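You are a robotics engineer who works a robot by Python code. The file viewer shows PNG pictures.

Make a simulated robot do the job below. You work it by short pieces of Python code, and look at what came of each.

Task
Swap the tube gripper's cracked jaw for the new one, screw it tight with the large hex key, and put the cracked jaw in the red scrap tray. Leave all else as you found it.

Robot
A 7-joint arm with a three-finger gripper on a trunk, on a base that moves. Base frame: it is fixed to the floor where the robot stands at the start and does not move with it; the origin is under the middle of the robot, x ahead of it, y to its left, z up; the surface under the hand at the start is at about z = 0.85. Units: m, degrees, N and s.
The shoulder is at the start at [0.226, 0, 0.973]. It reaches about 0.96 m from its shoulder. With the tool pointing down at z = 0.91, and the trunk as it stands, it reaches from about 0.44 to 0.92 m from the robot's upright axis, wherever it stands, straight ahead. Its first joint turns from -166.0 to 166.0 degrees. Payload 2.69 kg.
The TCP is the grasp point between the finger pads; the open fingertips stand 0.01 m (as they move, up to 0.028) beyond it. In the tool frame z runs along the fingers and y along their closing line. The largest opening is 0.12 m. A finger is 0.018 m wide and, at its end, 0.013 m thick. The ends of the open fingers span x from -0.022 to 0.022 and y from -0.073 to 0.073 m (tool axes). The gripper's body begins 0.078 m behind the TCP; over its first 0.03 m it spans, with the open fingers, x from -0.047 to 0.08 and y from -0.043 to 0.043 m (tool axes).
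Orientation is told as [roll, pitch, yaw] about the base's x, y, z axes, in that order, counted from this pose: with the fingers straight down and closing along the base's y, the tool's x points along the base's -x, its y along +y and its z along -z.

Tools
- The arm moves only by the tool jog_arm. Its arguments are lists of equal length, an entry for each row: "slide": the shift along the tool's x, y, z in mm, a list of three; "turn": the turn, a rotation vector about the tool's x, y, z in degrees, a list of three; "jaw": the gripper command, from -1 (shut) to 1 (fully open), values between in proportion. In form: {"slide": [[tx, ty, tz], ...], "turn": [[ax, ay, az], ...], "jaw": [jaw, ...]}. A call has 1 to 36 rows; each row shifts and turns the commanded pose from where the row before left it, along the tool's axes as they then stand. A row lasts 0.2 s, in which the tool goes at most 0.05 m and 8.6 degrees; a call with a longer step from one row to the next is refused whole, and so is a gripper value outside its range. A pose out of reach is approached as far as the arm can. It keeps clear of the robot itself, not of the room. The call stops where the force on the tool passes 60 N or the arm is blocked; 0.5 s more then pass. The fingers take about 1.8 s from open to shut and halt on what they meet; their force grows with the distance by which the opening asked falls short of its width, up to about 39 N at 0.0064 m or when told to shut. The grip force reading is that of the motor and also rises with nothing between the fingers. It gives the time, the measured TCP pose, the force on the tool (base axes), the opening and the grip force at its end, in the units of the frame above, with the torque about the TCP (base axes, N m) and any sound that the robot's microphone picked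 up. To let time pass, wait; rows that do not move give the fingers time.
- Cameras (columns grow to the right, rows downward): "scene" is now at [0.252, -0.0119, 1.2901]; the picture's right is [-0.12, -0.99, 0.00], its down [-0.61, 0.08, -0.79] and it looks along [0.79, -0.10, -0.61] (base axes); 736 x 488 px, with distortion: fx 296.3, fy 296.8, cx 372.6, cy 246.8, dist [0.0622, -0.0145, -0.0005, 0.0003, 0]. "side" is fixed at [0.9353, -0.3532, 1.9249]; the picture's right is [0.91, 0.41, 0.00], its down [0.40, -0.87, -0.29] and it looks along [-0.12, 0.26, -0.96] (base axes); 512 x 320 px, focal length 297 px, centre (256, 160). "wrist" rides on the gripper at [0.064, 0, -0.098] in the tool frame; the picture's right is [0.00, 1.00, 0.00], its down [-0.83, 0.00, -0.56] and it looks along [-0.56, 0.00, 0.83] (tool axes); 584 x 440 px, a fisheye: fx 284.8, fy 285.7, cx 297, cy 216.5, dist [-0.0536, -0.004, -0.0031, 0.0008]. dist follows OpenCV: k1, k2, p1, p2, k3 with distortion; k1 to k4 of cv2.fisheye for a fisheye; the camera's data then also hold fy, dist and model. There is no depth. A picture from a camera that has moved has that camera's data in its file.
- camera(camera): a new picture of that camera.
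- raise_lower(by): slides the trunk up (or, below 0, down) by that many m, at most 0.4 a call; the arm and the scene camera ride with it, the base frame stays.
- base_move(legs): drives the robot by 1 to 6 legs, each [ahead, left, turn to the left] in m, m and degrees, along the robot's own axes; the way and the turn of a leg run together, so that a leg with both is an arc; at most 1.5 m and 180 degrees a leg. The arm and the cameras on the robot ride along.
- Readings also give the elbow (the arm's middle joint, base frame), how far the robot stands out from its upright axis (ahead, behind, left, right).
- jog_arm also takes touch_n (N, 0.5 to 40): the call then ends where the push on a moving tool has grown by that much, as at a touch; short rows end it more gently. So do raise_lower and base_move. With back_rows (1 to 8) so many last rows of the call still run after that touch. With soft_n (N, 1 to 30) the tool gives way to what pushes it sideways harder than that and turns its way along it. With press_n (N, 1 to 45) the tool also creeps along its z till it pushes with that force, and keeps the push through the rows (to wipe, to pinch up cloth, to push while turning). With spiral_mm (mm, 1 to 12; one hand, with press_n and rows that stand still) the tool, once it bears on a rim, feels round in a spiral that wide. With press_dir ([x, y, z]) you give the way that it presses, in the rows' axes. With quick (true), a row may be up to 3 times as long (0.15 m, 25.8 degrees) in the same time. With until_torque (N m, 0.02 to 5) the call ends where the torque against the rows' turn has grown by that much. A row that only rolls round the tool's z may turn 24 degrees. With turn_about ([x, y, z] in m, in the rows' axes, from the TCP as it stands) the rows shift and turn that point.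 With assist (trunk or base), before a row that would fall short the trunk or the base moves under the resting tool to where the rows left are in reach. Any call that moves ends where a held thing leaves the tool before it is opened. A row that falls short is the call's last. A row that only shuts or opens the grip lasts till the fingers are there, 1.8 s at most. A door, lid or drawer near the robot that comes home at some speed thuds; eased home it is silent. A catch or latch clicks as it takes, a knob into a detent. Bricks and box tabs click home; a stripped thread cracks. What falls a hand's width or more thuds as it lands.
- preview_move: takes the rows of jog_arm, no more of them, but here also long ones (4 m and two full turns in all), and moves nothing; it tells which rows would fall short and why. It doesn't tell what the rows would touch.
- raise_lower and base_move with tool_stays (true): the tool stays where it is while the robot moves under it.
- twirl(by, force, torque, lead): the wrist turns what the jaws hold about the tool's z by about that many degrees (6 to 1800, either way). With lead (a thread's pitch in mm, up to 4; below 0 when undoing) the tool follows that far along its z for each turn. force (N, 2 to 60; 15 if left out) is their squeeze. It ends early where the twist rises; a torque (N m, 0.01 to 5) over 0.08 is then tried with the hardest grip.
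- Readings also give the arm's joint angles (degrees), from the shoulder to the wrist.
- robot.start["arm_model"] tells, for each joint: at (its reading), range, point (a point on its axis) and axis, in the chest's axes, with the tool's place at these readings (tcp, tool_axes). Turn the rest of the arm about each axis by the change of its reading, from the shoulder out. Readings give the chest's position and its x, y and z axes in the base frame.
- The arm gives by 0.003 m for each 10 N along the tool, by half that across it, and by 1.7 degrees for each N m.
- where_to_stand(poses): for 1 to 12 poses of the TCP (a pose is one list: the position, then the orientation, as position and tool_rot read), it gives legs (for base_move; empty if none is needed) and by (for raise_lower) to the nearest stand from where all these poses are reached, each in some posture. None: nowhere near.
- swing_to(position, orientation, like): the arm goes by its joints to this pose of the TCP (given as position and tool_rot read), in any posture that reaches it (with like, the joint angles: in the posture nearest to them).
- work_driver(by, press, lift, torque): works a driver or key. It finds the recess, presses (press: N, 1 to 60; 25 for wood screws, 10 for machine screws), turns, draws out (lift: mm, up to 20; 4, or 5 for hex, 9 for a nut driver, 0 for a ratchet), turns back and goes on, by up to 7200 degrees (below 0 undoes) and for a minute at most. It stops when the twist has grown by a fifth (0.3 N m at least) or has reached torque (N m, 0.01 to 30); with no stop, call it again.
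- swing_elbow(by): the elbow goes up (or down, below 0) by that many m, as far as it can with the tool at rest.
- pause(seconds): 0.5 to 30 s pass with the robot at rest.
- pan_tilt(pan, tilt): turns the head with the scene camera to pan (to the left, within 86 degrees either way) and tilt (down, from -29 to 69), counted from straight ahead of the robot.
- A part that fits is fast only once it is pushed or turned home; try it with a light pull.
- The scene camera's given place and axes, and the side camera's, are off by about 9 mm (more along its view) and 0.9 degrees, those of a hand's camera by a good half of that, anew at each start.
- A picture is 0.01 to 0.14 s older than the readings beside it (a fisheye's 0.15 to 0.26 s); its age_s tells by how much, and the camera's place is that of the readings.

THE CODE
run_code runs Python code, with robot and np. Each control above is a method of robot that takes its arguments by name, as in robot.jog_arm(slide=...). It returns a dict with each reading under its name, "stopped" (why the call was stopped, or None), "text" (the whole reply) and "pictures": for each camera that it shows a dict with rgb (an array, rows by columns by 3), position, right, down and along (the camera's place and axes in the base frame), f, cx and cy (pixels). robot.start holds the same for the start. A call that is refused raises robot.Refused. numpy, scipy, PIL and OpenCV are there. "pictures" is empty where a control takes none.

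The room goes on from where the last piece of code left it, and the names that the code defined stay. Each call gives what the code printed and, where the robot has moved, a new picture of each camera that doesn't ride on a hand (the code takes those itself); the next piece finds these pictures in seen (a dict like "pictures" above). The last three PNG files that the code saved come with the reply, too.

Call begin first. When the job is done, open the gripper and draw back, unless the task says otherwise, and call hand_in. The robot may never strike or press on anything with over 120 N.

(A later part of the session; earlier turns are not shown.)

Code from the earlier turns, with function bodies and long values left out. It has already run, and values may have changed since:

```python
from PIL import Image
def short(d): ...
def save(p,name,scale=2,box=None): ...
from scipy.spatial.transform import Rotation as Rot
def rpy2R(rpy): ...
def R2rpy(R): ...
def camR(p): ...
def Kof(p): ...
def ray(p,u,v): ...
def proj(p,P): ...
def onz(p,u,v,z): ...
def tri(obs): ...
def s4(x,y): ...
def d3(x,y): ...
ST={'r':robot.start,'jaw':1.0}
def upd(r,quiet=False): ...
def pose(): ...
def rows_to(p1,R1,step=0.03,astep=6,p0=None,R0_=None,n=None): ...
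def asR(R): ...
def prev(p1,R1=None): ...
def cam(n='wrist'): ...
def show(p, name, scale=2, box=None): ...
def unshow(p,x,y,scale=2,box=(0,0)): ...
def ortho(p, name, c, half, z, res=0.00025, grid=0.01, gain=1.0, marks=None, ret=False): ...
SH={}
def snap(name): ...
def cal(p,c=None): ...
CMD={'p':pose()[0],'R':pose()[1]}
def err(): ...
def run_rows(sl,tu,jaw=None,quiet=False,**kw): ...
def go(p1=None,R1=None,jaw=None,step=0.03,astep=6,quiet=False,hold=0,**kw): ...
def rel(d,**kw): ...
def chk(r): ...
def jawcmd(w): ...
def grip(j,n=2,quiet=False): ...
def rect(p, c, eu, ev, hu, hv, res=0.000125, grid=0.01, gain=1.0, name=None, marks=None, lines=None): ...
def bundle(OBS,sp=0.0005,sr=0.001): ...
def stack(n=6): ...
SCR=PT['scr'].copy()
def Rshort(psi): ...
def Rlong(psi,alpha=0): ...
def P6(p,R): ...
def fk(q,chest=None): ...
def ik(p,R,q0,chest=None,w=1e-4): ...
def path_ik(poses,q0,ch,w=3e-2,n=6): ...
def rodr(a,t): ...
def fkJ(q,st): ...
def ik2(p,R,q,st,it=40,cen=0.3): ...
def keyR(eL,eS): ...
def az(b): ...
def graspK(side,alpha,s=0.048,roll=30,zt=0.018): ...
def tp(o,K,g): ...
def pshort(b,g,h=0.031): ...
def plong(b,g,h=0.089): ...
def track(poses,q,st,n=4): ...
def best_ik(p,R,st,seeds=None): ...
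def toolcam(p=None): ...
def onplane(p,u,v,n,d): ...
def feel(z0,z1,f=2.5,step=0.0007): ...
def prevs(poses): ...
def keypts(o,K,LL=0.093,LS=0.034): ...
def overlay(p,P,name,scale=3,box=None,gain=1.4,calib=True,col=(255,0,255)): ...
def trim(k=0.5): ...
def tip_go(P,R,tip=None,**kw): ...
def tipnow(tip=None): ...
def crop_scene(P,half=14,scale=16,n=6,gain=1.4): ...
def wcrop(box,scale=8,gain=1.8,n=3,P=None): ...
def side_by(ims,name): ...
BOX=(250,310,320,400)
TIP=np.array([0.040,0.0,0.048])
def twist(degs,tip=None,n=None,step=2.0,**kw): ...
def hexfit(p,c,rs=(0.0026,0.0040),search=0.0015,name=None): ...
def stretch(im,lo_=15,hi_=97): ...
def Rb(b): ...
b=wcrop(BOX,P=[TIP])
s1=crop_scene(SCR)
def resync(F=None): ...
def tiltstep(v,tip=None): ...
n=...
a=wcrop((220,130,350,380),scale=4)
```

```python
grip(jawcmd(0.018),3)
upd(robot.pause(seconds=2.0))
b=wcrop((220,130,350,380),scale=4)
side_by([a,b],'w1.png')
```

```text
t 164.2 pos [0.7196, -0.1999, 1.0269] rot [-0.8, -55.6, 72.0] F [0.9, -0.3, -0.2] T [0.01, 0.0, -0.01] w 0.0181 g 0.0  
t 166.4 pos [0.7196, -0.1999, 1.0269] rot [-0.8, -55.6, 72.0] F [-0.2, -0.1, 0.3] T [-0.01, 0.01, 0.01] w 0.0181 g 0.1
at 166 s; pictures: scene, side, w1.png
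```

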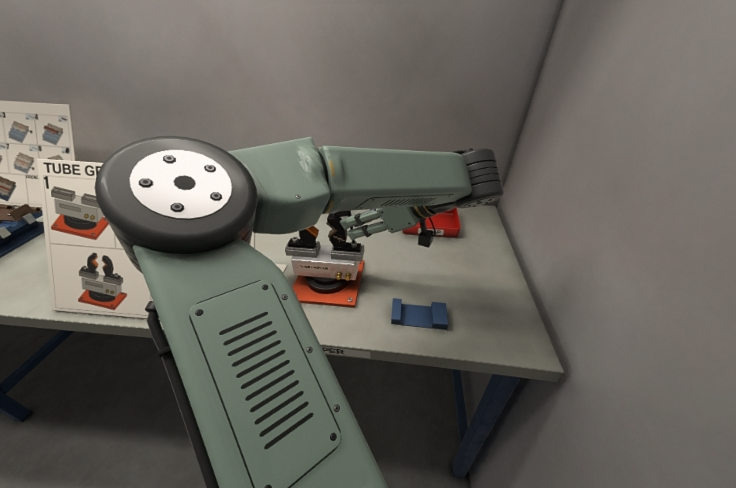

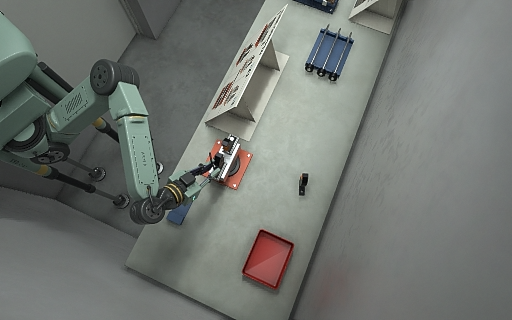

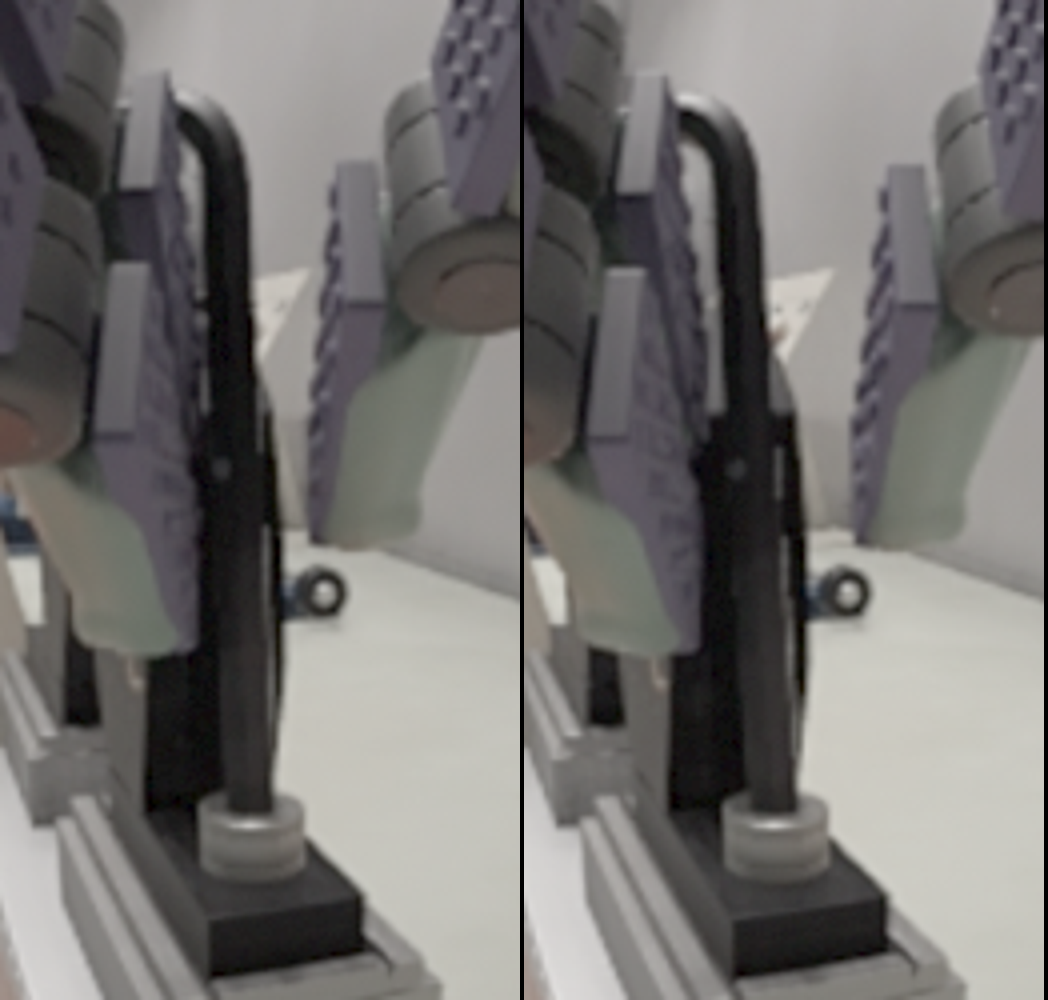

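```python
upd(robot.pause(seconds=6.0))
c=wcrop((220,130,350,380),scale=4)
d=np.abs(b.astype(int)-c.astype(int)); print(d.max(),d.mean())
side_by([b,c,np.clip(d*5,0,255).astype(np.uint8)],'w1.png')
```

```text
t 172.4 pos [0.7196, -0.1999, 1.0269] rot [-0.8, -55.6, 72.0] F [0.5, 0.5, 0.3] T [-0.03, 0.02, 0.02] w 0.0181 g 0.1  
21 0.9988121794871795
at 172 s; pictures: scene, side, w1.png
```

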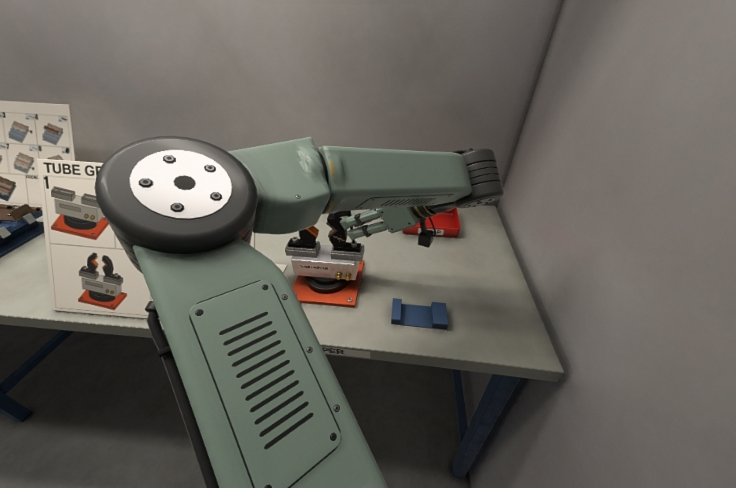

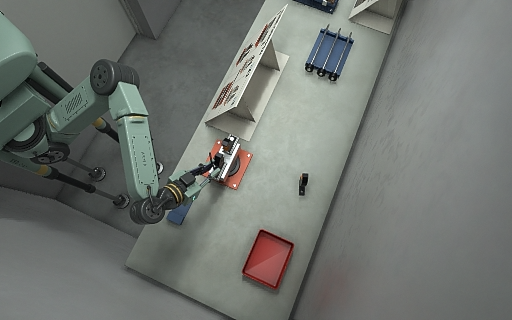

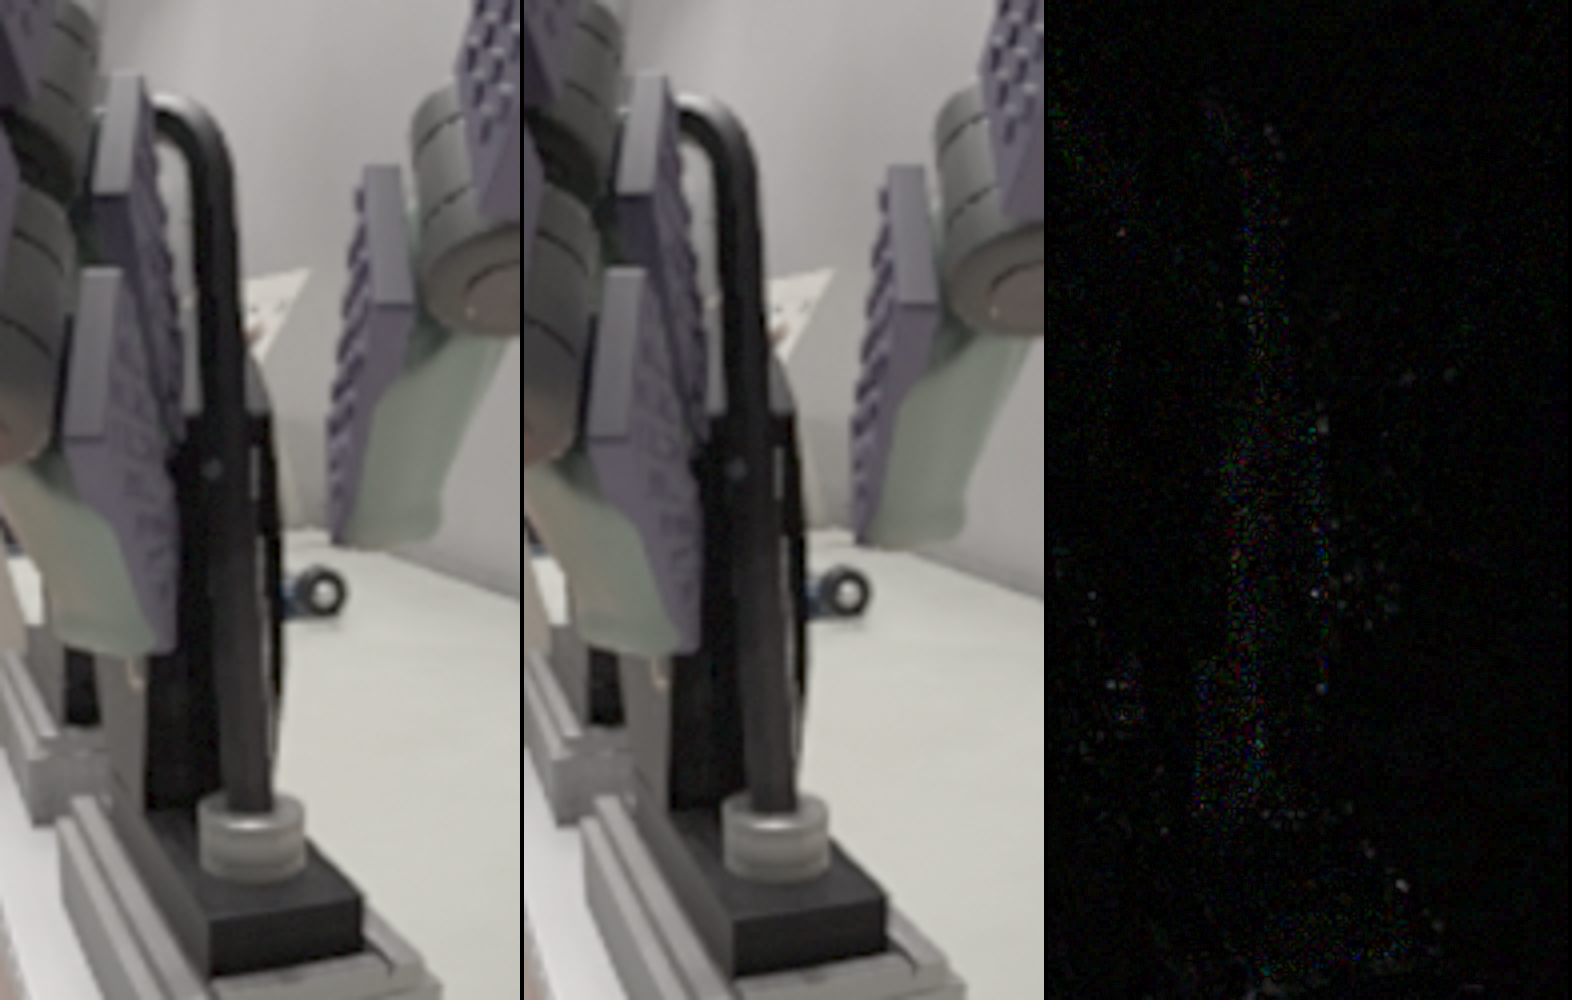

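```python
chk(rel(az(162)*0.0012-az(72)*0.012,step=0.003))
chk(rel(-az(72)*0.025,step=0.005)); trim(0.4)
p=snap('s0'); overlay(p,[SCR],'w1.png',4,(200,100,400,400))
r=prevs([(np.array([0.69,-0.25,1.05]),rpy2R([0,-35,75])),(np.array([0.735,-0.245,1.07]),rpy2R([0,0,133]))])
```

```text
t 173.7 pos [0.7128, -0.2113, 1.0261] rot [-0.8, -55.6, 72.0] F [0.8, 0.2, -0.6] T [0.01, 0.0, -0.01] w 0.0181 g 0.1  
    err [-0.6 -0.7  0. ] [0.07 0.21 0.33] elbow [0.4241, -0.1195, 1.2214] q [-68.6, 122.3, 92.1, 110.7, 105.1, 110.9, 56.5]
t 175.0 pos [0.7059, -0.2359, 1.0255] rot [-0.9, -55.6, 72.1] F [0.4, -0.6, -0.8] T [-0.02, -0.01, -0.02] w 0.0181 g 0.1  
    err [ 0.3 -1.5 -0.6] [0.05 0.16 0.35] elbow [0.4336, -0.1334, 1.2211] q [-66.0, 122.6, 91.9, 111.5, 103.2, 113.0, 53.7]
every row is in reach
at 176 s; pictures: scene, side, w1.png
```

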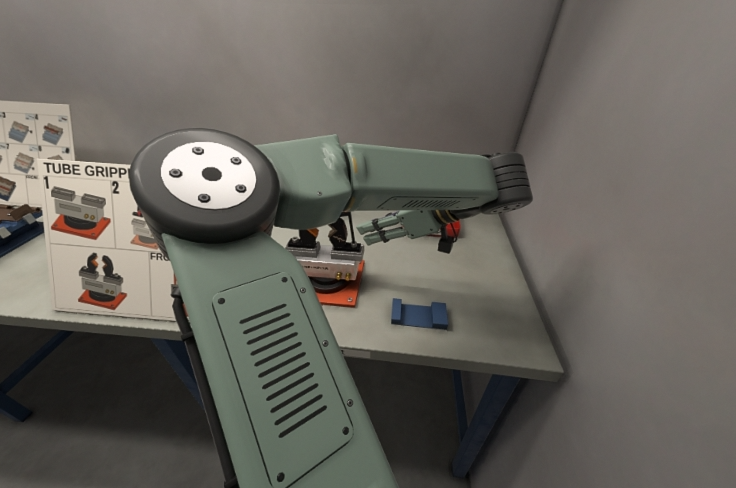

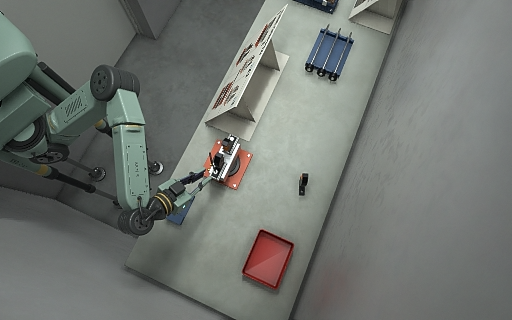

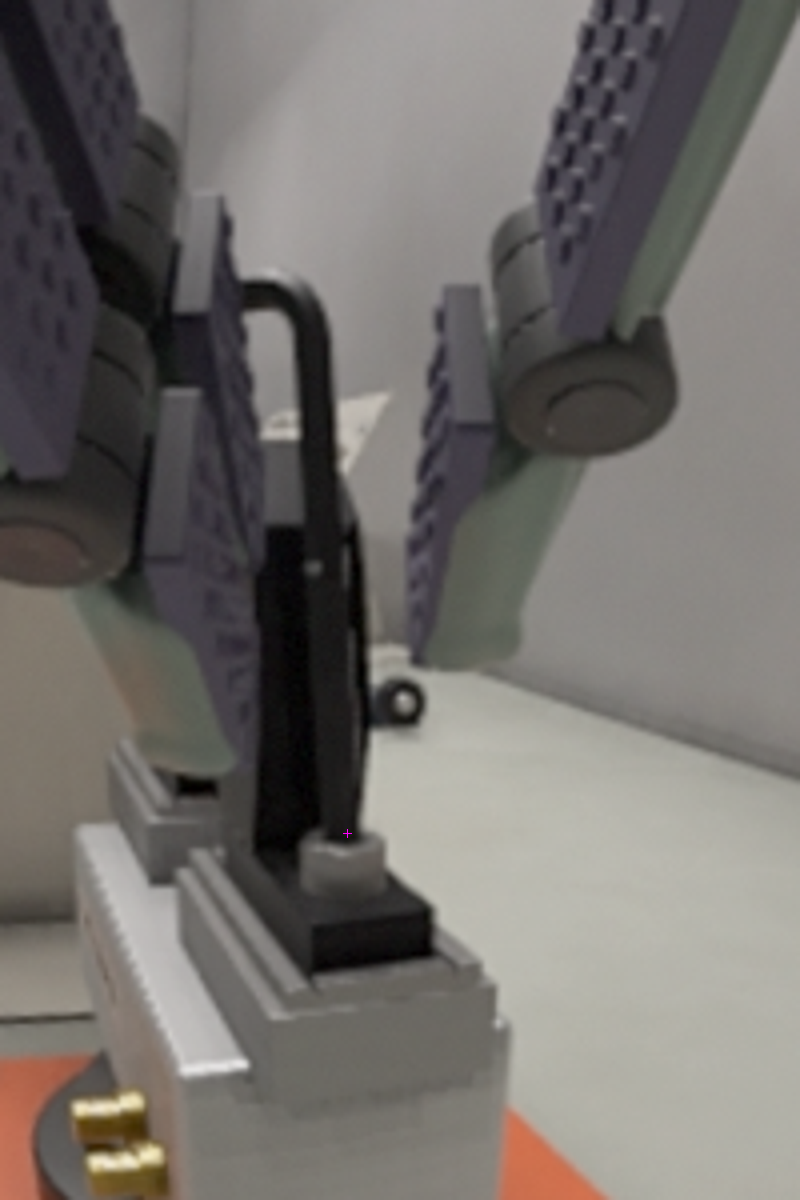

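```python
w1=(np.array([0.69,-0.245,1.045]),rpy2R([0,-40,50]))
w2=(np.array([0.75,-0.26,1.07]),rpy2R([0,0,100]))
w3=(np.array([0.735,-0.20,1.115]),rpy2R([0,0,133]))
r=prevs([w1,w2,(w2[0]+[0,0,0.045],w3[1]),w3])
if 'every row' in r['text']:
    chk(go(*w1,astep=4,step=0.015)); grip(jawcmd(0.09),2); p=snap('s1'); overlay(p,[SCR],'w1.png',4,(180,80,420,380))
```

```text
every row is in reach
t 177.5 pos [0.6903, -0.2458, 1.0446] rot [0.1, -39.8, 50.0] F [0.5, -0.1, 0.0] T [0.0, 0.05, 0.0] w 0.0181 g 0.1  
    err [ 0.3 -0.8 -0.4] [-0.1   0.19  0.06] elbow [0.386, -0.0708, 1.191] q [-79.4, 115.2, 72.7, 117.0, 98.4, 104.7, 76.3]
t 178.8 pos [0.6903, -0.2459, 1.0449] rot [0.2, -39.8, 50.0] F [0.1, 0.8, 0.1] T [-0.02, -0.01, 0.0] w 0.0896 g 0.0
at 179 s; pictures: scene, side, w1.png
```

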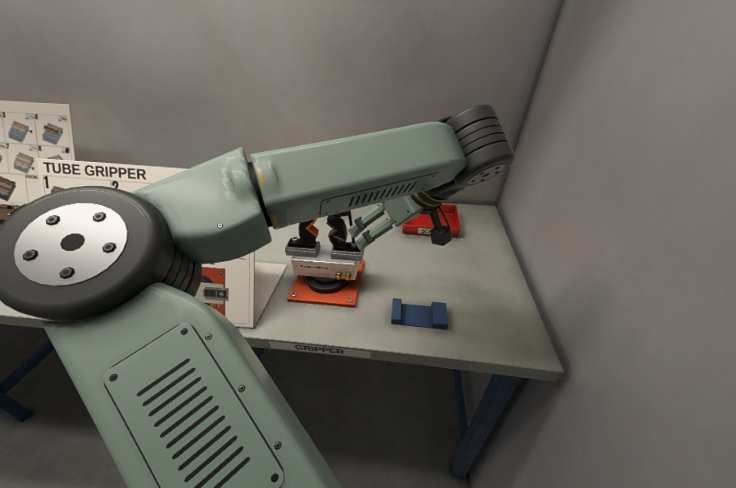

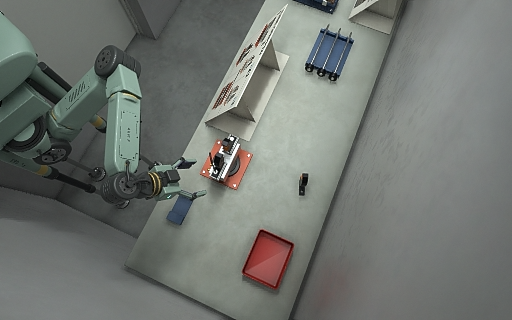

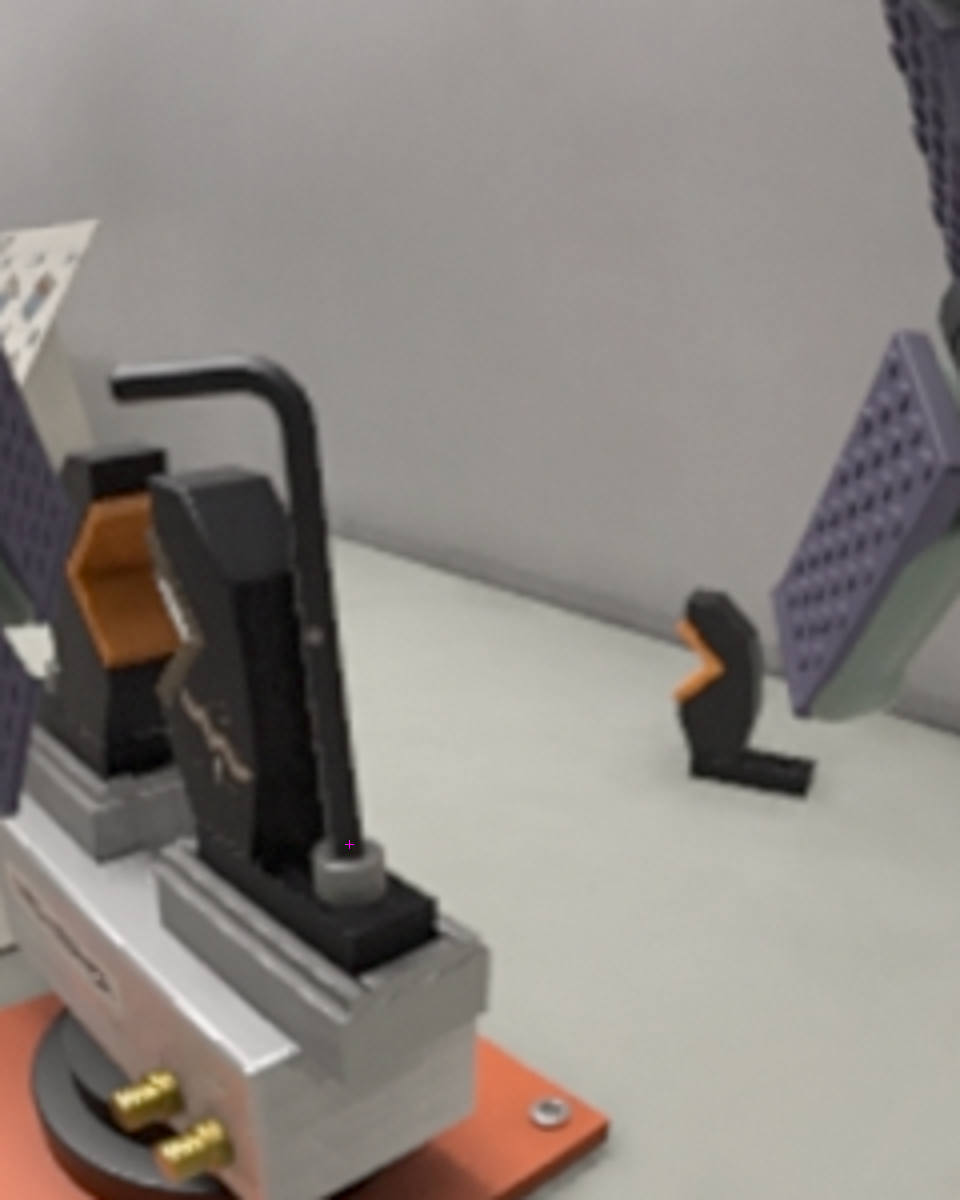

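```python
chk(go(*w2,astep=5,step=0.02,quiet=True)); 
chk(go(w2[0]+[0,0,0.045],w3[1],astep=5,step=0.02,quiet=True,jaw=jawcmd(0.04)))
chk(go(*w3,astep=5,step=0.015)); trim(0.5)
p=snap('s2'); overlay(p,[SCR],'w1.png',4,(180,100,420,380));
```

```text
t 185.7 pos [0.7355, -0.2, 1.1143] rot [0.4, 0.2, 133.1] F [-0.4, 0.8, -0.1] T [0.0, 0.02, 0.03] w 0.0399 g 0.0  
    err [ 0.5 -0.  -0.7] [-0.42  0.16  0.1 ] elbow [0.4203, -0.0982, 1.1965] q [-70.8, 116.4, 74.4, 68.8, 68.7, 112.7, 23.5]
at 186 s; pictures: scene, side, w1.png
```

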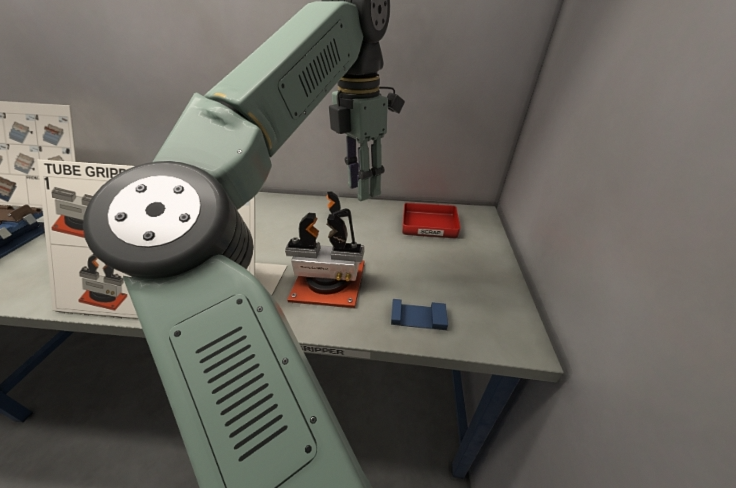

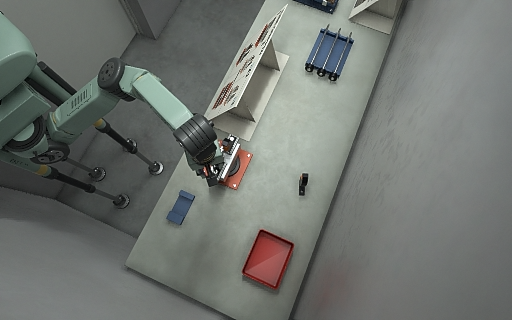

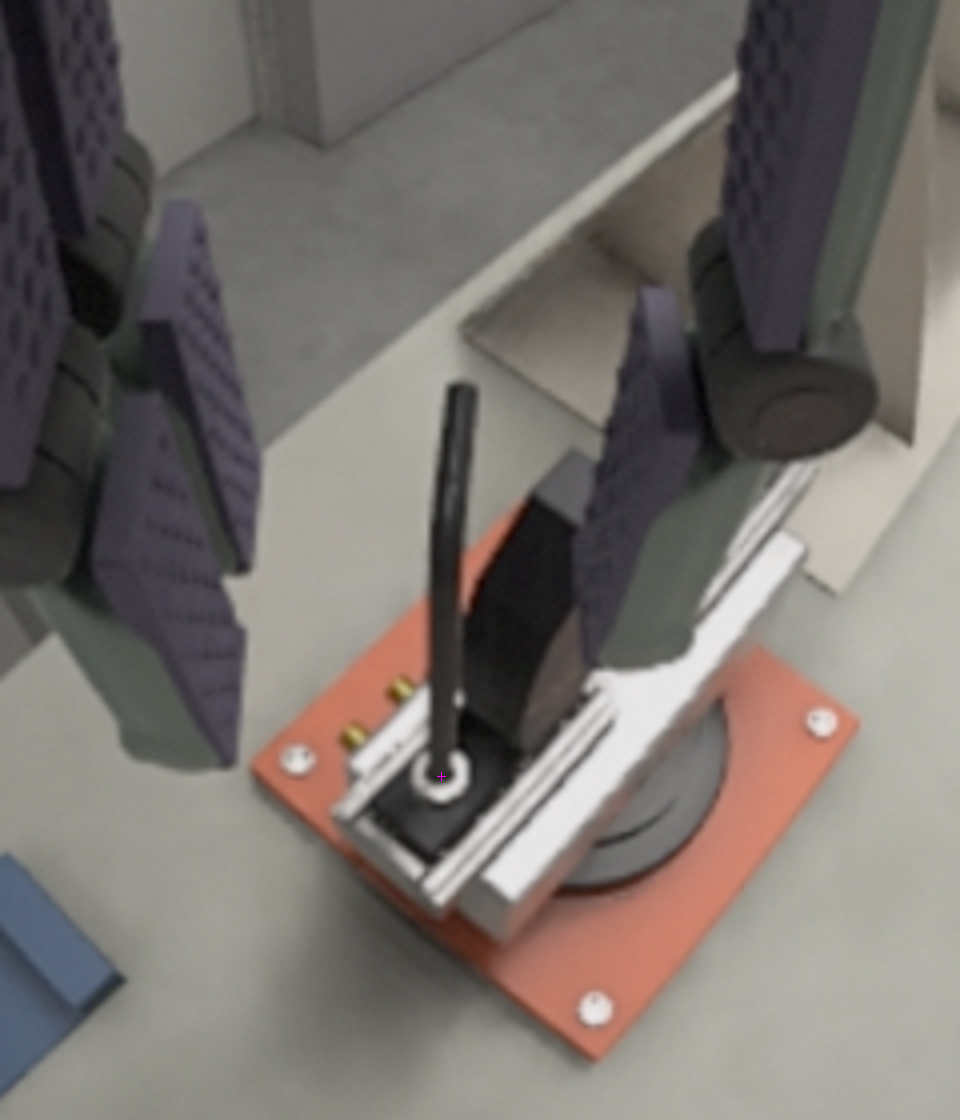

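```python
def U(n,x,y,scale,box): return unshow(cal(SH[n]),x,y,scale,box)
st_,e1=tri([U('s1',113,386,4,(180,80)),U('s2',461,388,4,(180,100))])
co_,e2=tri([U('s1',297,369,4,(180,80)),U('s2',445,548,4,(180,100)),U('s0',310,283,4,(200,100))])
hd_,e3=tri([U('s1',348,849,4,(180,80)),U('s2',441,776,4,(180,100)),U('s0',343,840,4,(200,100))])
print(st_,e1,co_,e2,hd_,e3)
eL=(hd_-co_)/np.linalg.norm(hd_-co_); eS=st_-co_; print('LS',np.linalg.norm(eS),'az',np.degrees(np.arctan2(eS[1],eS[0])),'eL',eL,'lean',np.degrees(np.arccos(-eL[2])),'perp',eS@eL/np.linalg.norm(eS),np.linalg.norm(hd_-co_))
eS=eS-eL*(eS@eL); eS/=np.linalg.norm(eS)
K=keyR(eL,eS)
side_by([overlay(SH['s1'],keypts(co_,K,0.0907),None,3,(180,130,320,330)),overlay(SH['s2'],keypts(co_,K,0.0907),None,3,(220,150,360,350))],'w1.png')
```

```text
[ 0.6994 -0.152   1.0555] [0.66, 0.66] [ 0.7201 -0.1791  1.058 ] [0.52, 0.24, 0.35] [ 0.7246 -0.1842  0.9713] [0.24, 0.07, 0.29]
LS 0.03421694812372237 az 127.3170268441911 eL [ 0.0517 -0.0586 -0.9969] lean 4.480179251611584 perp -0.005394082374938357 0.08688321945607953
at 186 s; pictures: w1.png
```

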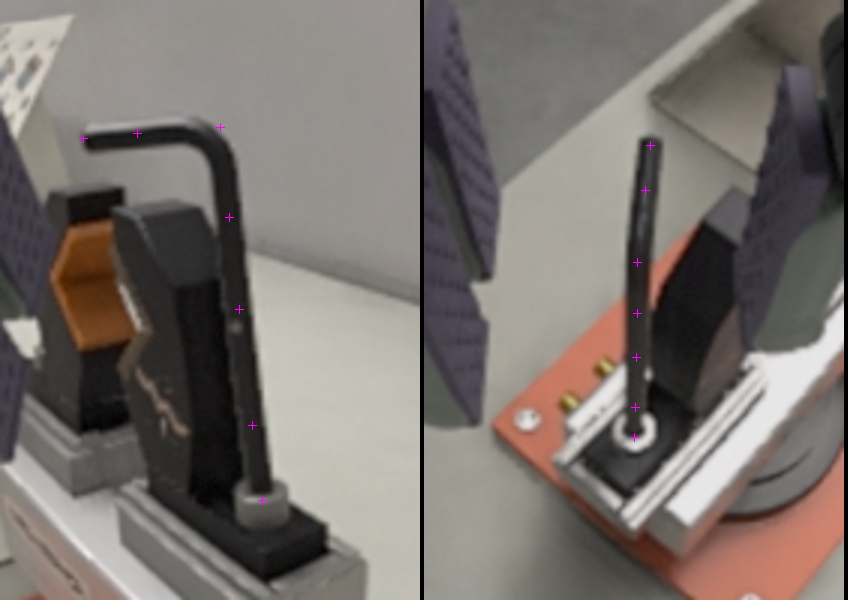

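```python
def H1pose(co,eL,eS,cx=0.014,cz=0.012):
    R=np.c_[-eS,np.cross(eL,-eS),eL]; return co-R@np.array([cx,0,cz]),R
ph,Rh=H1pose(co_,eL,eS); print(ph,R2rpy(Rh))
chk(go(ph-0.035*eL,Rh,jaw=jawcmd(0.02),step=0.01)); trim(0.4)
r=go(ph,Rh,step=0.003,touch_n=2)
a=wcrop((220,130,350,380),scale=4,P=[[0.014,0,0.012],[-0.02,0,0.012],[0.014,0,0.099]],gain=1.4)
Image.fromarray(a).save('w1.png')
```

```text
[ 0.711  -0.1673  1.0688] [ -0.3221   4.4686 127.3153]
t 187.7 pos [0.7103, -0.1655, 1.1043] rot [-0.5, 4.3, 127.3] F [0.0, -0.1, 0.0] T [0.0, 0.03, -0.04] w 0.0198 g 0.1  
    err [ 1.1 -0.2  0.6] [ 0.24 -0.04 -0.  ] elbow [0.3836, -0.0607, 1.1814] q [-80.2, 113.1, 69.7, 76.8, 68.4, 109.7, 29.8]
t 190.4 pos [0.7108, -0.1685, 1.0693] rot [-0.5, 4.2, 127.3] F [-0.6, 0.3, -0.1] T [0.0, 0.01, 0.02] w 0.0198 g 0.0  
    err [-0.2 -1.2  0.5] [ 0.32  0.02 -0.  ] elbow [0.3806, -0.0526, 1.1668] q [-81.4, 110.3, 71.1, 81.4, 69.7, 106.8, 28.1]
at 190 s; pictures: scene, side, w1.png
```

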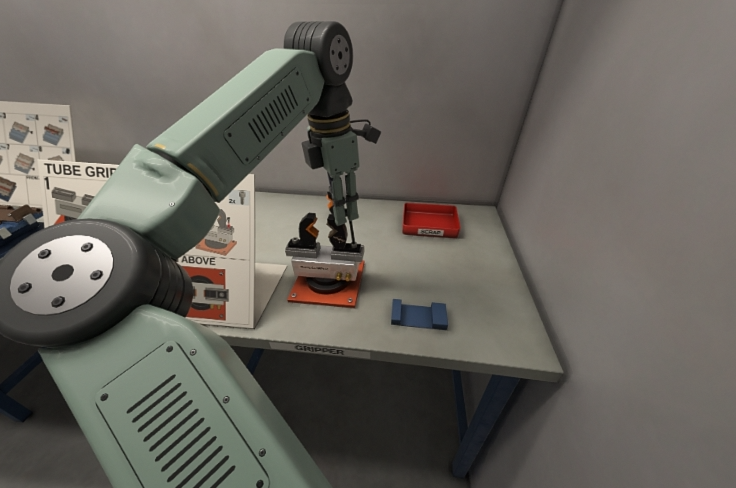

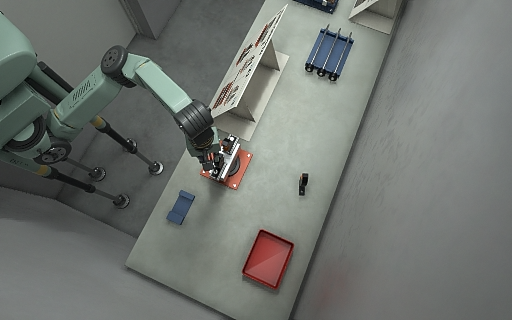

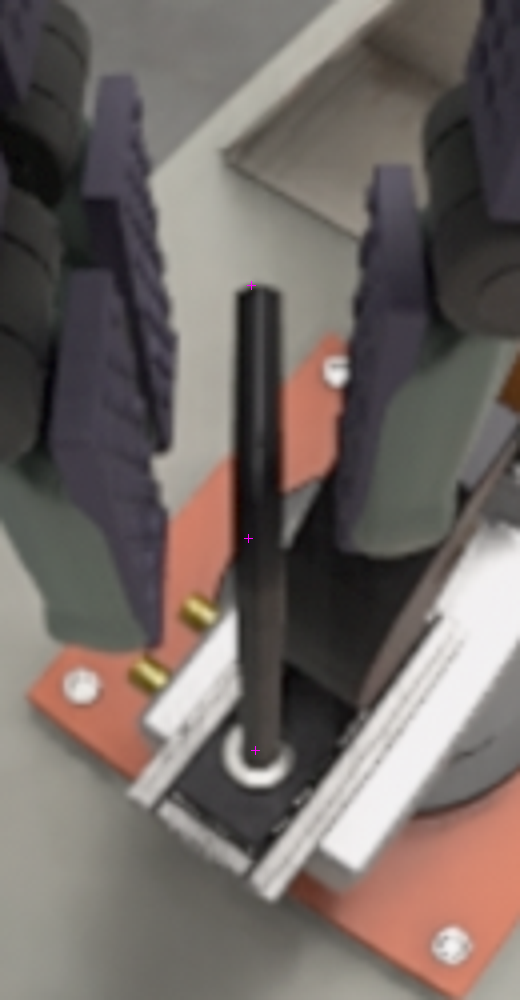

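```python
rel(CMD['R']@np.array([0.0003,-0.0005,0]),quiet=True)
grip(jawcmd(0.011),2); grip(-1,4)
a=wcrop((220,130,350,380),scale=4,P=[[0.014,0,0.012],[-0.02,0,0.012],[0.014,0,0.099]],gain=1.4)
TIP1=np.array([0.0145,0,0.1035])
def about(R1,tip,n=None,astep=1.5,**kw):
    rv=Rot.from_matrix(CMD['R'].T@R1).as_rotvec(); n=n or max(1,int(np.ceil(np.degrees(np.linalg.norm(rv))/astep)))
    return run_rows([[0,0,0]]*(n+2),[np.degrees(rv/n).tolist()]*n+[[0,0,0]]*2,turn_about=list(map(float,tip)),**kw)
r=about(rpy2R([0,0,127.5]),TIP1); print(r.get('mean force'),tipnow(TIP1))
b=wcrop((220,130,350,380),scale=4,P=[[0.014,0,0.012],[-0.02,0,0.012],[0.014,0,0.099]],gain=1.4)
side_by([a,b,crop_scene(SCR+[0,0,0.02],half=26,scale=10)],'w1.png')
```

```text
t 191.5 pos [0.7109, -0.1686, 1.0694] rot [-0.5, 4.2, 127.3] F [-0.4, 0.3, 0.1] T [-0.01, 0.01, 0.0] w 0.0114 g 0.0  
t 193.1 pos [0.7107, -0.1688, 1.0694] rot [-0.2, 4.2, 127.2] F [-0.4, -0.5, -0.8] T [-0.06, 0.07, -0.04] w 0.0058 g 37.9  
t 194.2 pos [0.716, -0.1752, 1.0706] rot [0.3, 0.0, 127.4] F [-1.0, 0.2, -0.5] T [-0.07, 0.16, 0.01] w 0.0058 g 37.8  
[-1.98, 0.01, 0.17] [ 0.7244 -0.187   0.9671]
at 194 s; pictures: scene, side, w1.png
```

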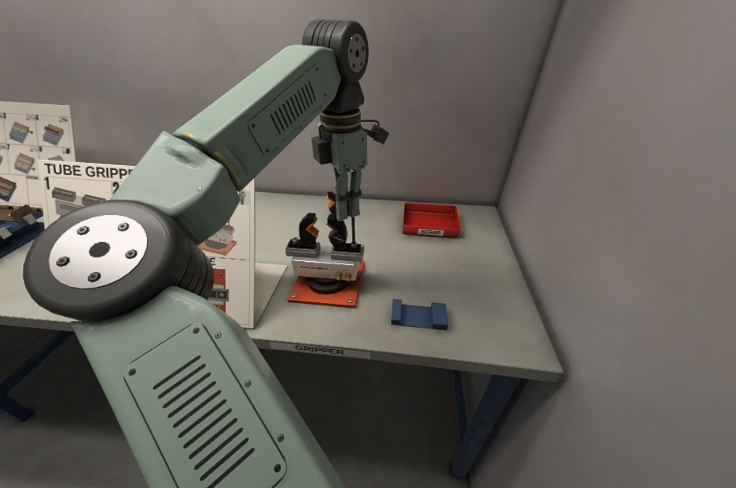

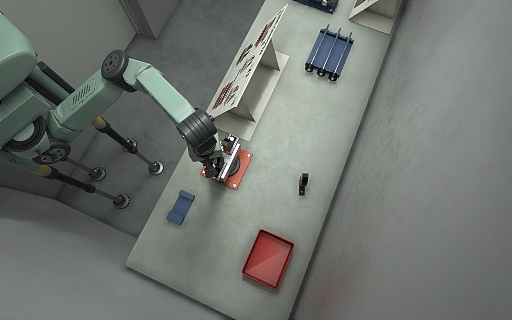

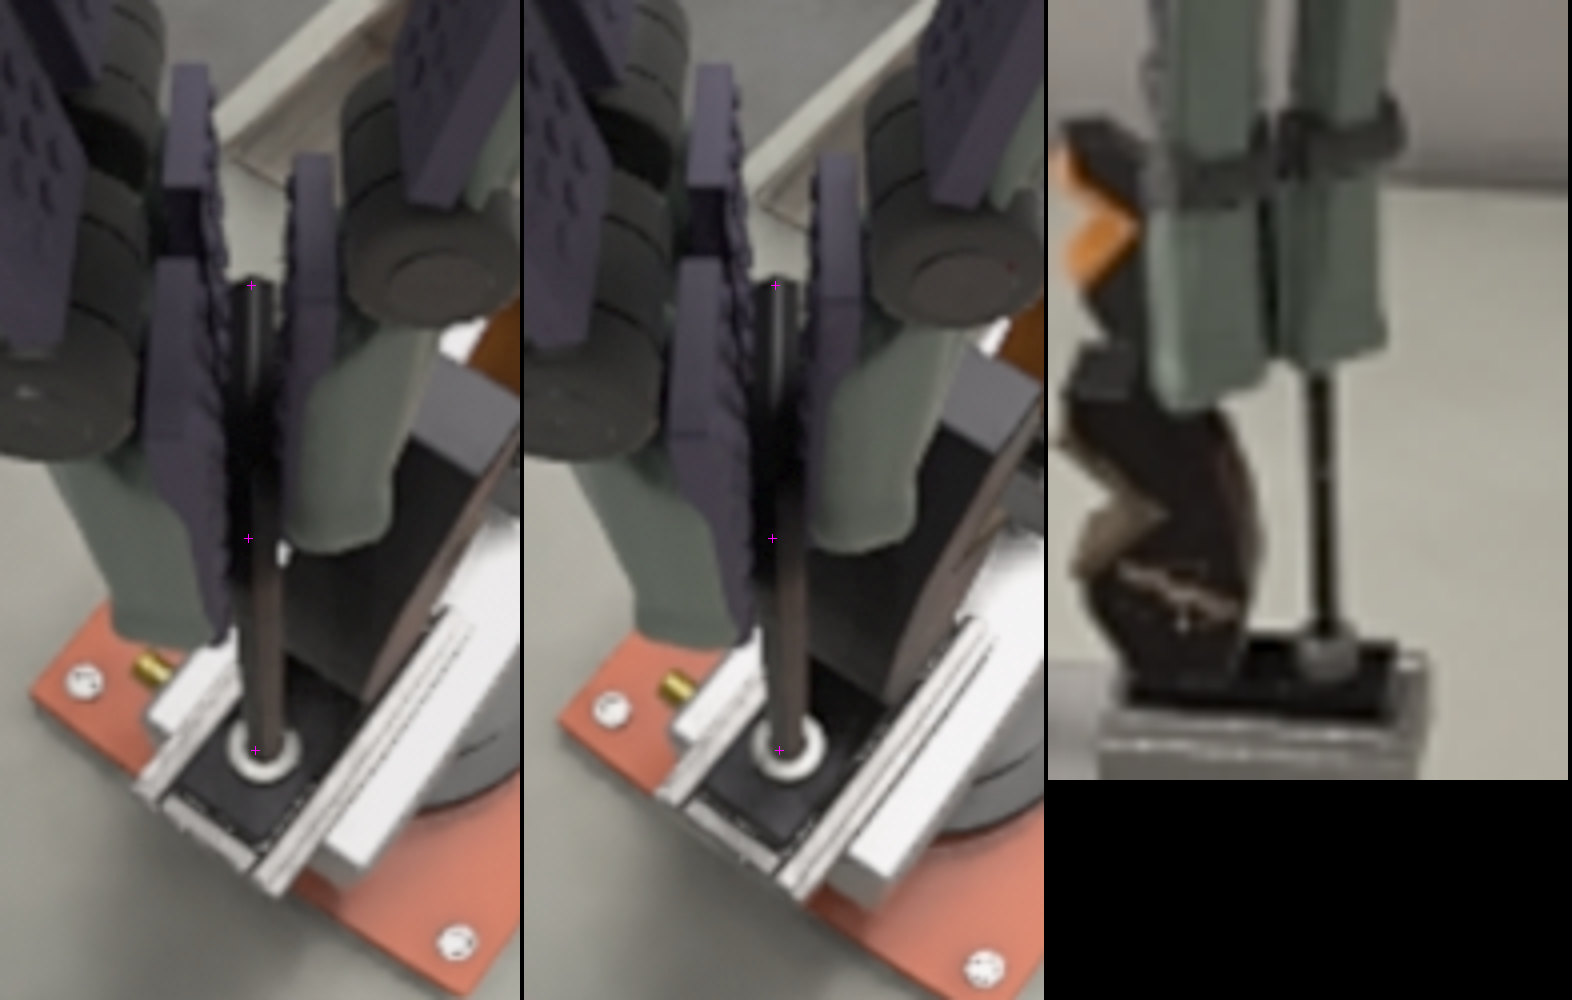

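```python
TIP1=np.array([0.014,-0.0014,0.1035])
def wrench(r=None,tip=None):
    r=ST['r'] if r is None else r; tip=TIP1 if tip is None else tip
    p,R=pose(); F=np.array(r.get('mean force',r['wrist_force']),float); T=np.array(r['torque'])-np.cross(R@tip,F); return F,T
def stat(tag='',tip=None):
    r=ST['r']; F,T=wrench(tip=tip); print(tag,'yaw',r['tool_rot'],'tip',tipnow(TIP1 if tip is None else tip),'F',F.round(1),'Ttip',T.round(2),'w',r['gripper_width'],'q7',r['joint angles'][6],[r[k] for k in r if 'sound' in k or 'hear' in k] or '')
rel([-0.0008,0,-0.002],hold=4,quiet=True); stat()
def turn_step(d,tip=None,step=1.5,hold=3,dz=0):
    tip=TIP1 if tip is None else tip
    up=CMD['R'].T@np.array([0,0,1.]); k=max(1,int(np.ceil(abs(d)/step)))
    return run_rows([(up*dz*1000/k).tolist()]*k+[[0,0,0]]*hold,[(up*d/k).tolist()]*k+[[0,0,0]]*hold,turn_about=list(map(float,tip)),quiet=True)
for i in range(8):
    r=turn_step(3); stat(i)
    if r['bad'] or abs(wrench()[1][2])>0.9 or r['gripper_width']>0.009: break
b=wcrop((220,130,350,380),scale=4,P=[[0.014,0,0.012],[-0.02,0,0.012],[0.014,0,0.099]],gain=1.4)
side_by([b,crop_scene(SCR+[0,0,0.02],half=26,scale=10)],'w1.png')
```

```text
yaw [0.0, 0.2, 127.4] tip [ 0.7257 -0.1844  0.968 ] F [-1.2  0.1  3.2] Ttip [-0.    0.01 -0.02] w 0.0058 q7 28.0 
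0 yaw [0.1, 0.2, 130.4] tip [ 0.724  -0.1836  0.9672] F [-1.4 -0.8  3.9] Ttip [-0.08  0.04  0.04] w 0.0057 q7 25.1 
1 yaw [0.0, 0.2, 133.1] tip [ 0.7242 -0.1834  0.9672] F [-0.8 -1.3  3.1] Ttip [ 0.05  0.08 -0.14] w 0.0061 q7 22.2 
2 yaw [0.4, -0.2, 136.2] tip [ 0.7236 -0.1852  0.9677] F [-0.9 -0.2  2.4] Ttip [-0.08  0.   -0.13] w 0.0056 q7 19.1 
3 yaw [0.5, 0.0, 139.1] tip [ 0.7238 -0.1852  0.9678] F [-1.6 -0.4  2.6] Ttip [-0.02  0.01 -0.07] w 0.0056 q7 16.3 
4 yaw [0.2, 0.1, 142.3] tip [ 0.7244 -0.1843  0.9674] F [-0.6 -0.2  2.1] Ttip [-0.05  0.05 -0.08] w 0.0056 q7 13.0 
5 yaw [0.2, 0.0, 145.3] tip [ 0.7242 -0.1847  0.9668] F [-0.8 -0.5  5.2] Ttip [-0.06  0.05 -0.06] w 0.0056 q7 9.9 
6 yaw [0.2, -0.3, 148.3] tip [ 0.7254 -0.1841  0.9673] F [-2.  -0.4  3.3] Ttip [-0.07 -0.04 -0.04] w 0.0056 q7 7.1 
7 yaw [0.5, -0.2, 151.3] tip [ 0.7242 -0.184   0.9672] F [-1.1 -0.4  3. ] Ttip [-0.08 -0.04 -0.07] w 0.0056 q7 4.0
at 204 s; pictures: scene, side, w1.png
```

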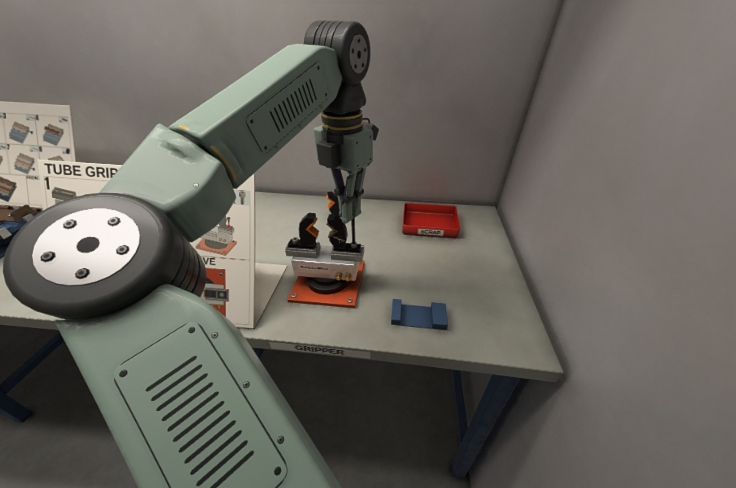

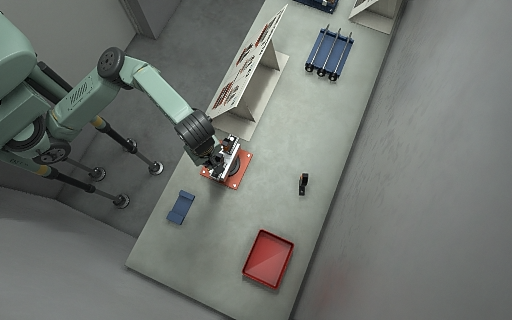

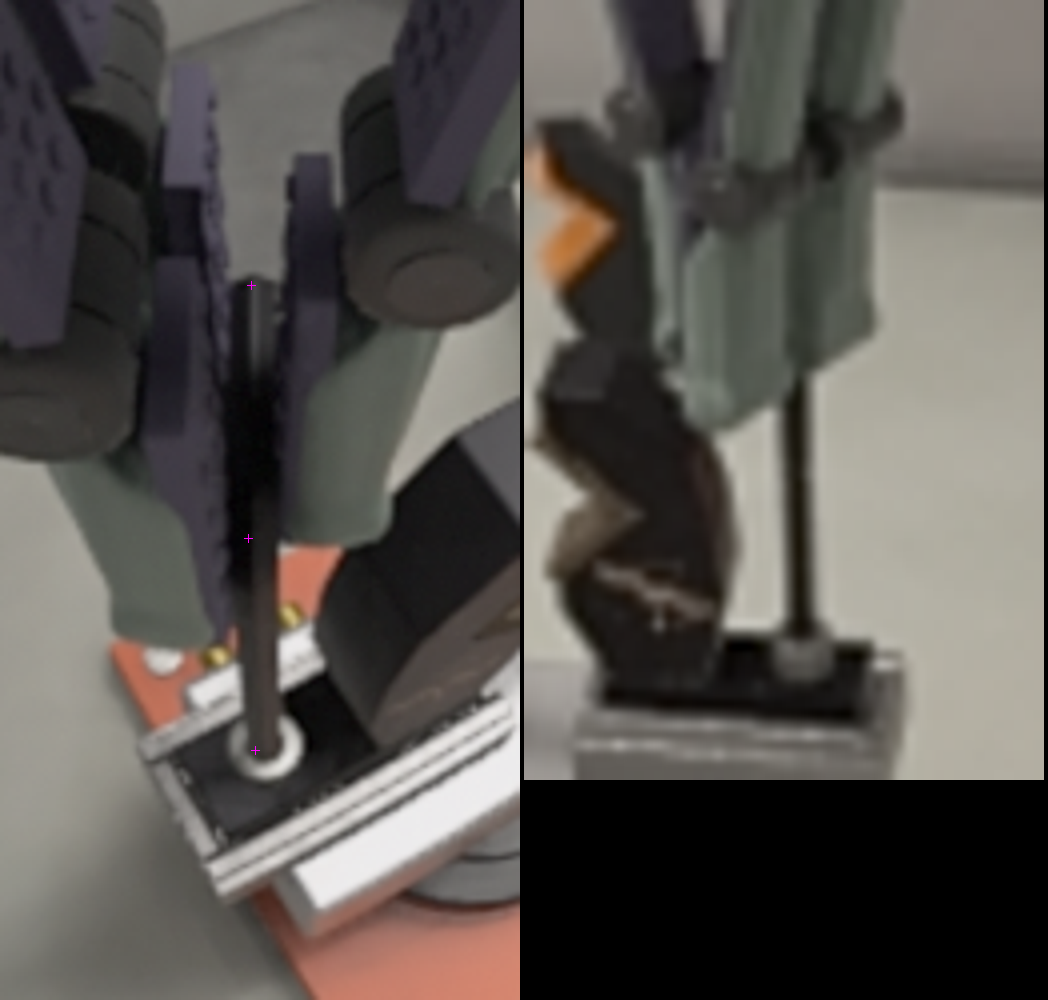

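```python
def yawc():
    return R2rpy(CMD['R'])[2]
YAW={'v':yawc()}
def comply(fz=4.0,g=0.0003):
    F,T=wrench(); d=np.array([F[0]*g,F[1]*g,(F[2]-fz)*0.00022]); d=np.clip(d,-0.0015,0.0015)
    return d
def stroke(total,chunk=50,fz=4.0,pitch=0.00125,step=7.5,verbose=True,tmax=0.6):
    done=0
    while abs(total-done)>1e-6:
        d=np.sign(total)*min(chunk,abs(total-done)); c=comply(fz)+[0,0,pitch*d/360]
        up=CMD['R'].T@np.array([0,0,1.]); k=max(1,int(np.ceil(abs(d)/step)))
        sl=[];Rc=CMD['R'].copy()
        for i in range(k):
            sl.append((Rc.T@c*1000/k).tolist()); Rc=Rc@Rot.from_rotvec(np.radians(up*d/k)).as_matrix()
        r=run_rows(sl+[[0,0,0]]*3,[(up*d/k).tolist()]*k+[[0,0,0]]*3,turn_about=list(map(float,TIP1)),quiet=True)
        done+=d; YAW['v']+=d
        if verbose: stat(round(YAW['v']))
        F,T=wrench()
        if r['bad'] or abs(T[2])>tmax or np.linalg.norm(F[:2])>10 or abs(r['gripper_width']-0.0058)>0.002: print('stroke halted'); return False
    return True
stroke(303.5-YAW['v'])
BOX1=(250,280,320,350)
def look(name='w1.png'):
    side_by([wcrop((220,130,350,380),scale=3,P=[TIP1-[0,0,0.0044]],gain=1.4),wcrop(BOX1,scale=8,P=[TIP1-[0,0,0.0044]],gain=1.3),crop_scene(SCR+[0,0,0.01],half=18,scale=12)],name)
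look()
```

```text
202 yaw [0.1, -0.2, -158.2] tip [ 0.7251 -0.185   0.9664] F [-1.2 -1.1  5.4] Ttip [-0.02  0.05  0.01] w 0.0056 q7 -48.1 
252 yaw [0.1, 0.1, -108.3] tip [ 0.7254 -0.1835  0.9679] F [ 0.7 -1.2  3. ] Ttip [ 0.06 -0.02 -0.03] w 0.0056 q7 -97.4 
302 yaw [0.3, 0.2, -58.5] tip [ 0.7244 -0.184   0.9665] F [-0.5  1.3  2.9] Ttip [-0.02 -0.03  0.01] w 0.0056 q7 -144.8 
304 yaw [0.0, 0.4, -56.3] tip [ 0.7249 -0.184   0.968 ] F [-0.5  0.1  2.9] Ttip [ 0.02 -0.05  0.02] w 0.0056 q7 -146.6
at 211 s; pictures: scene, side, w1.png
```

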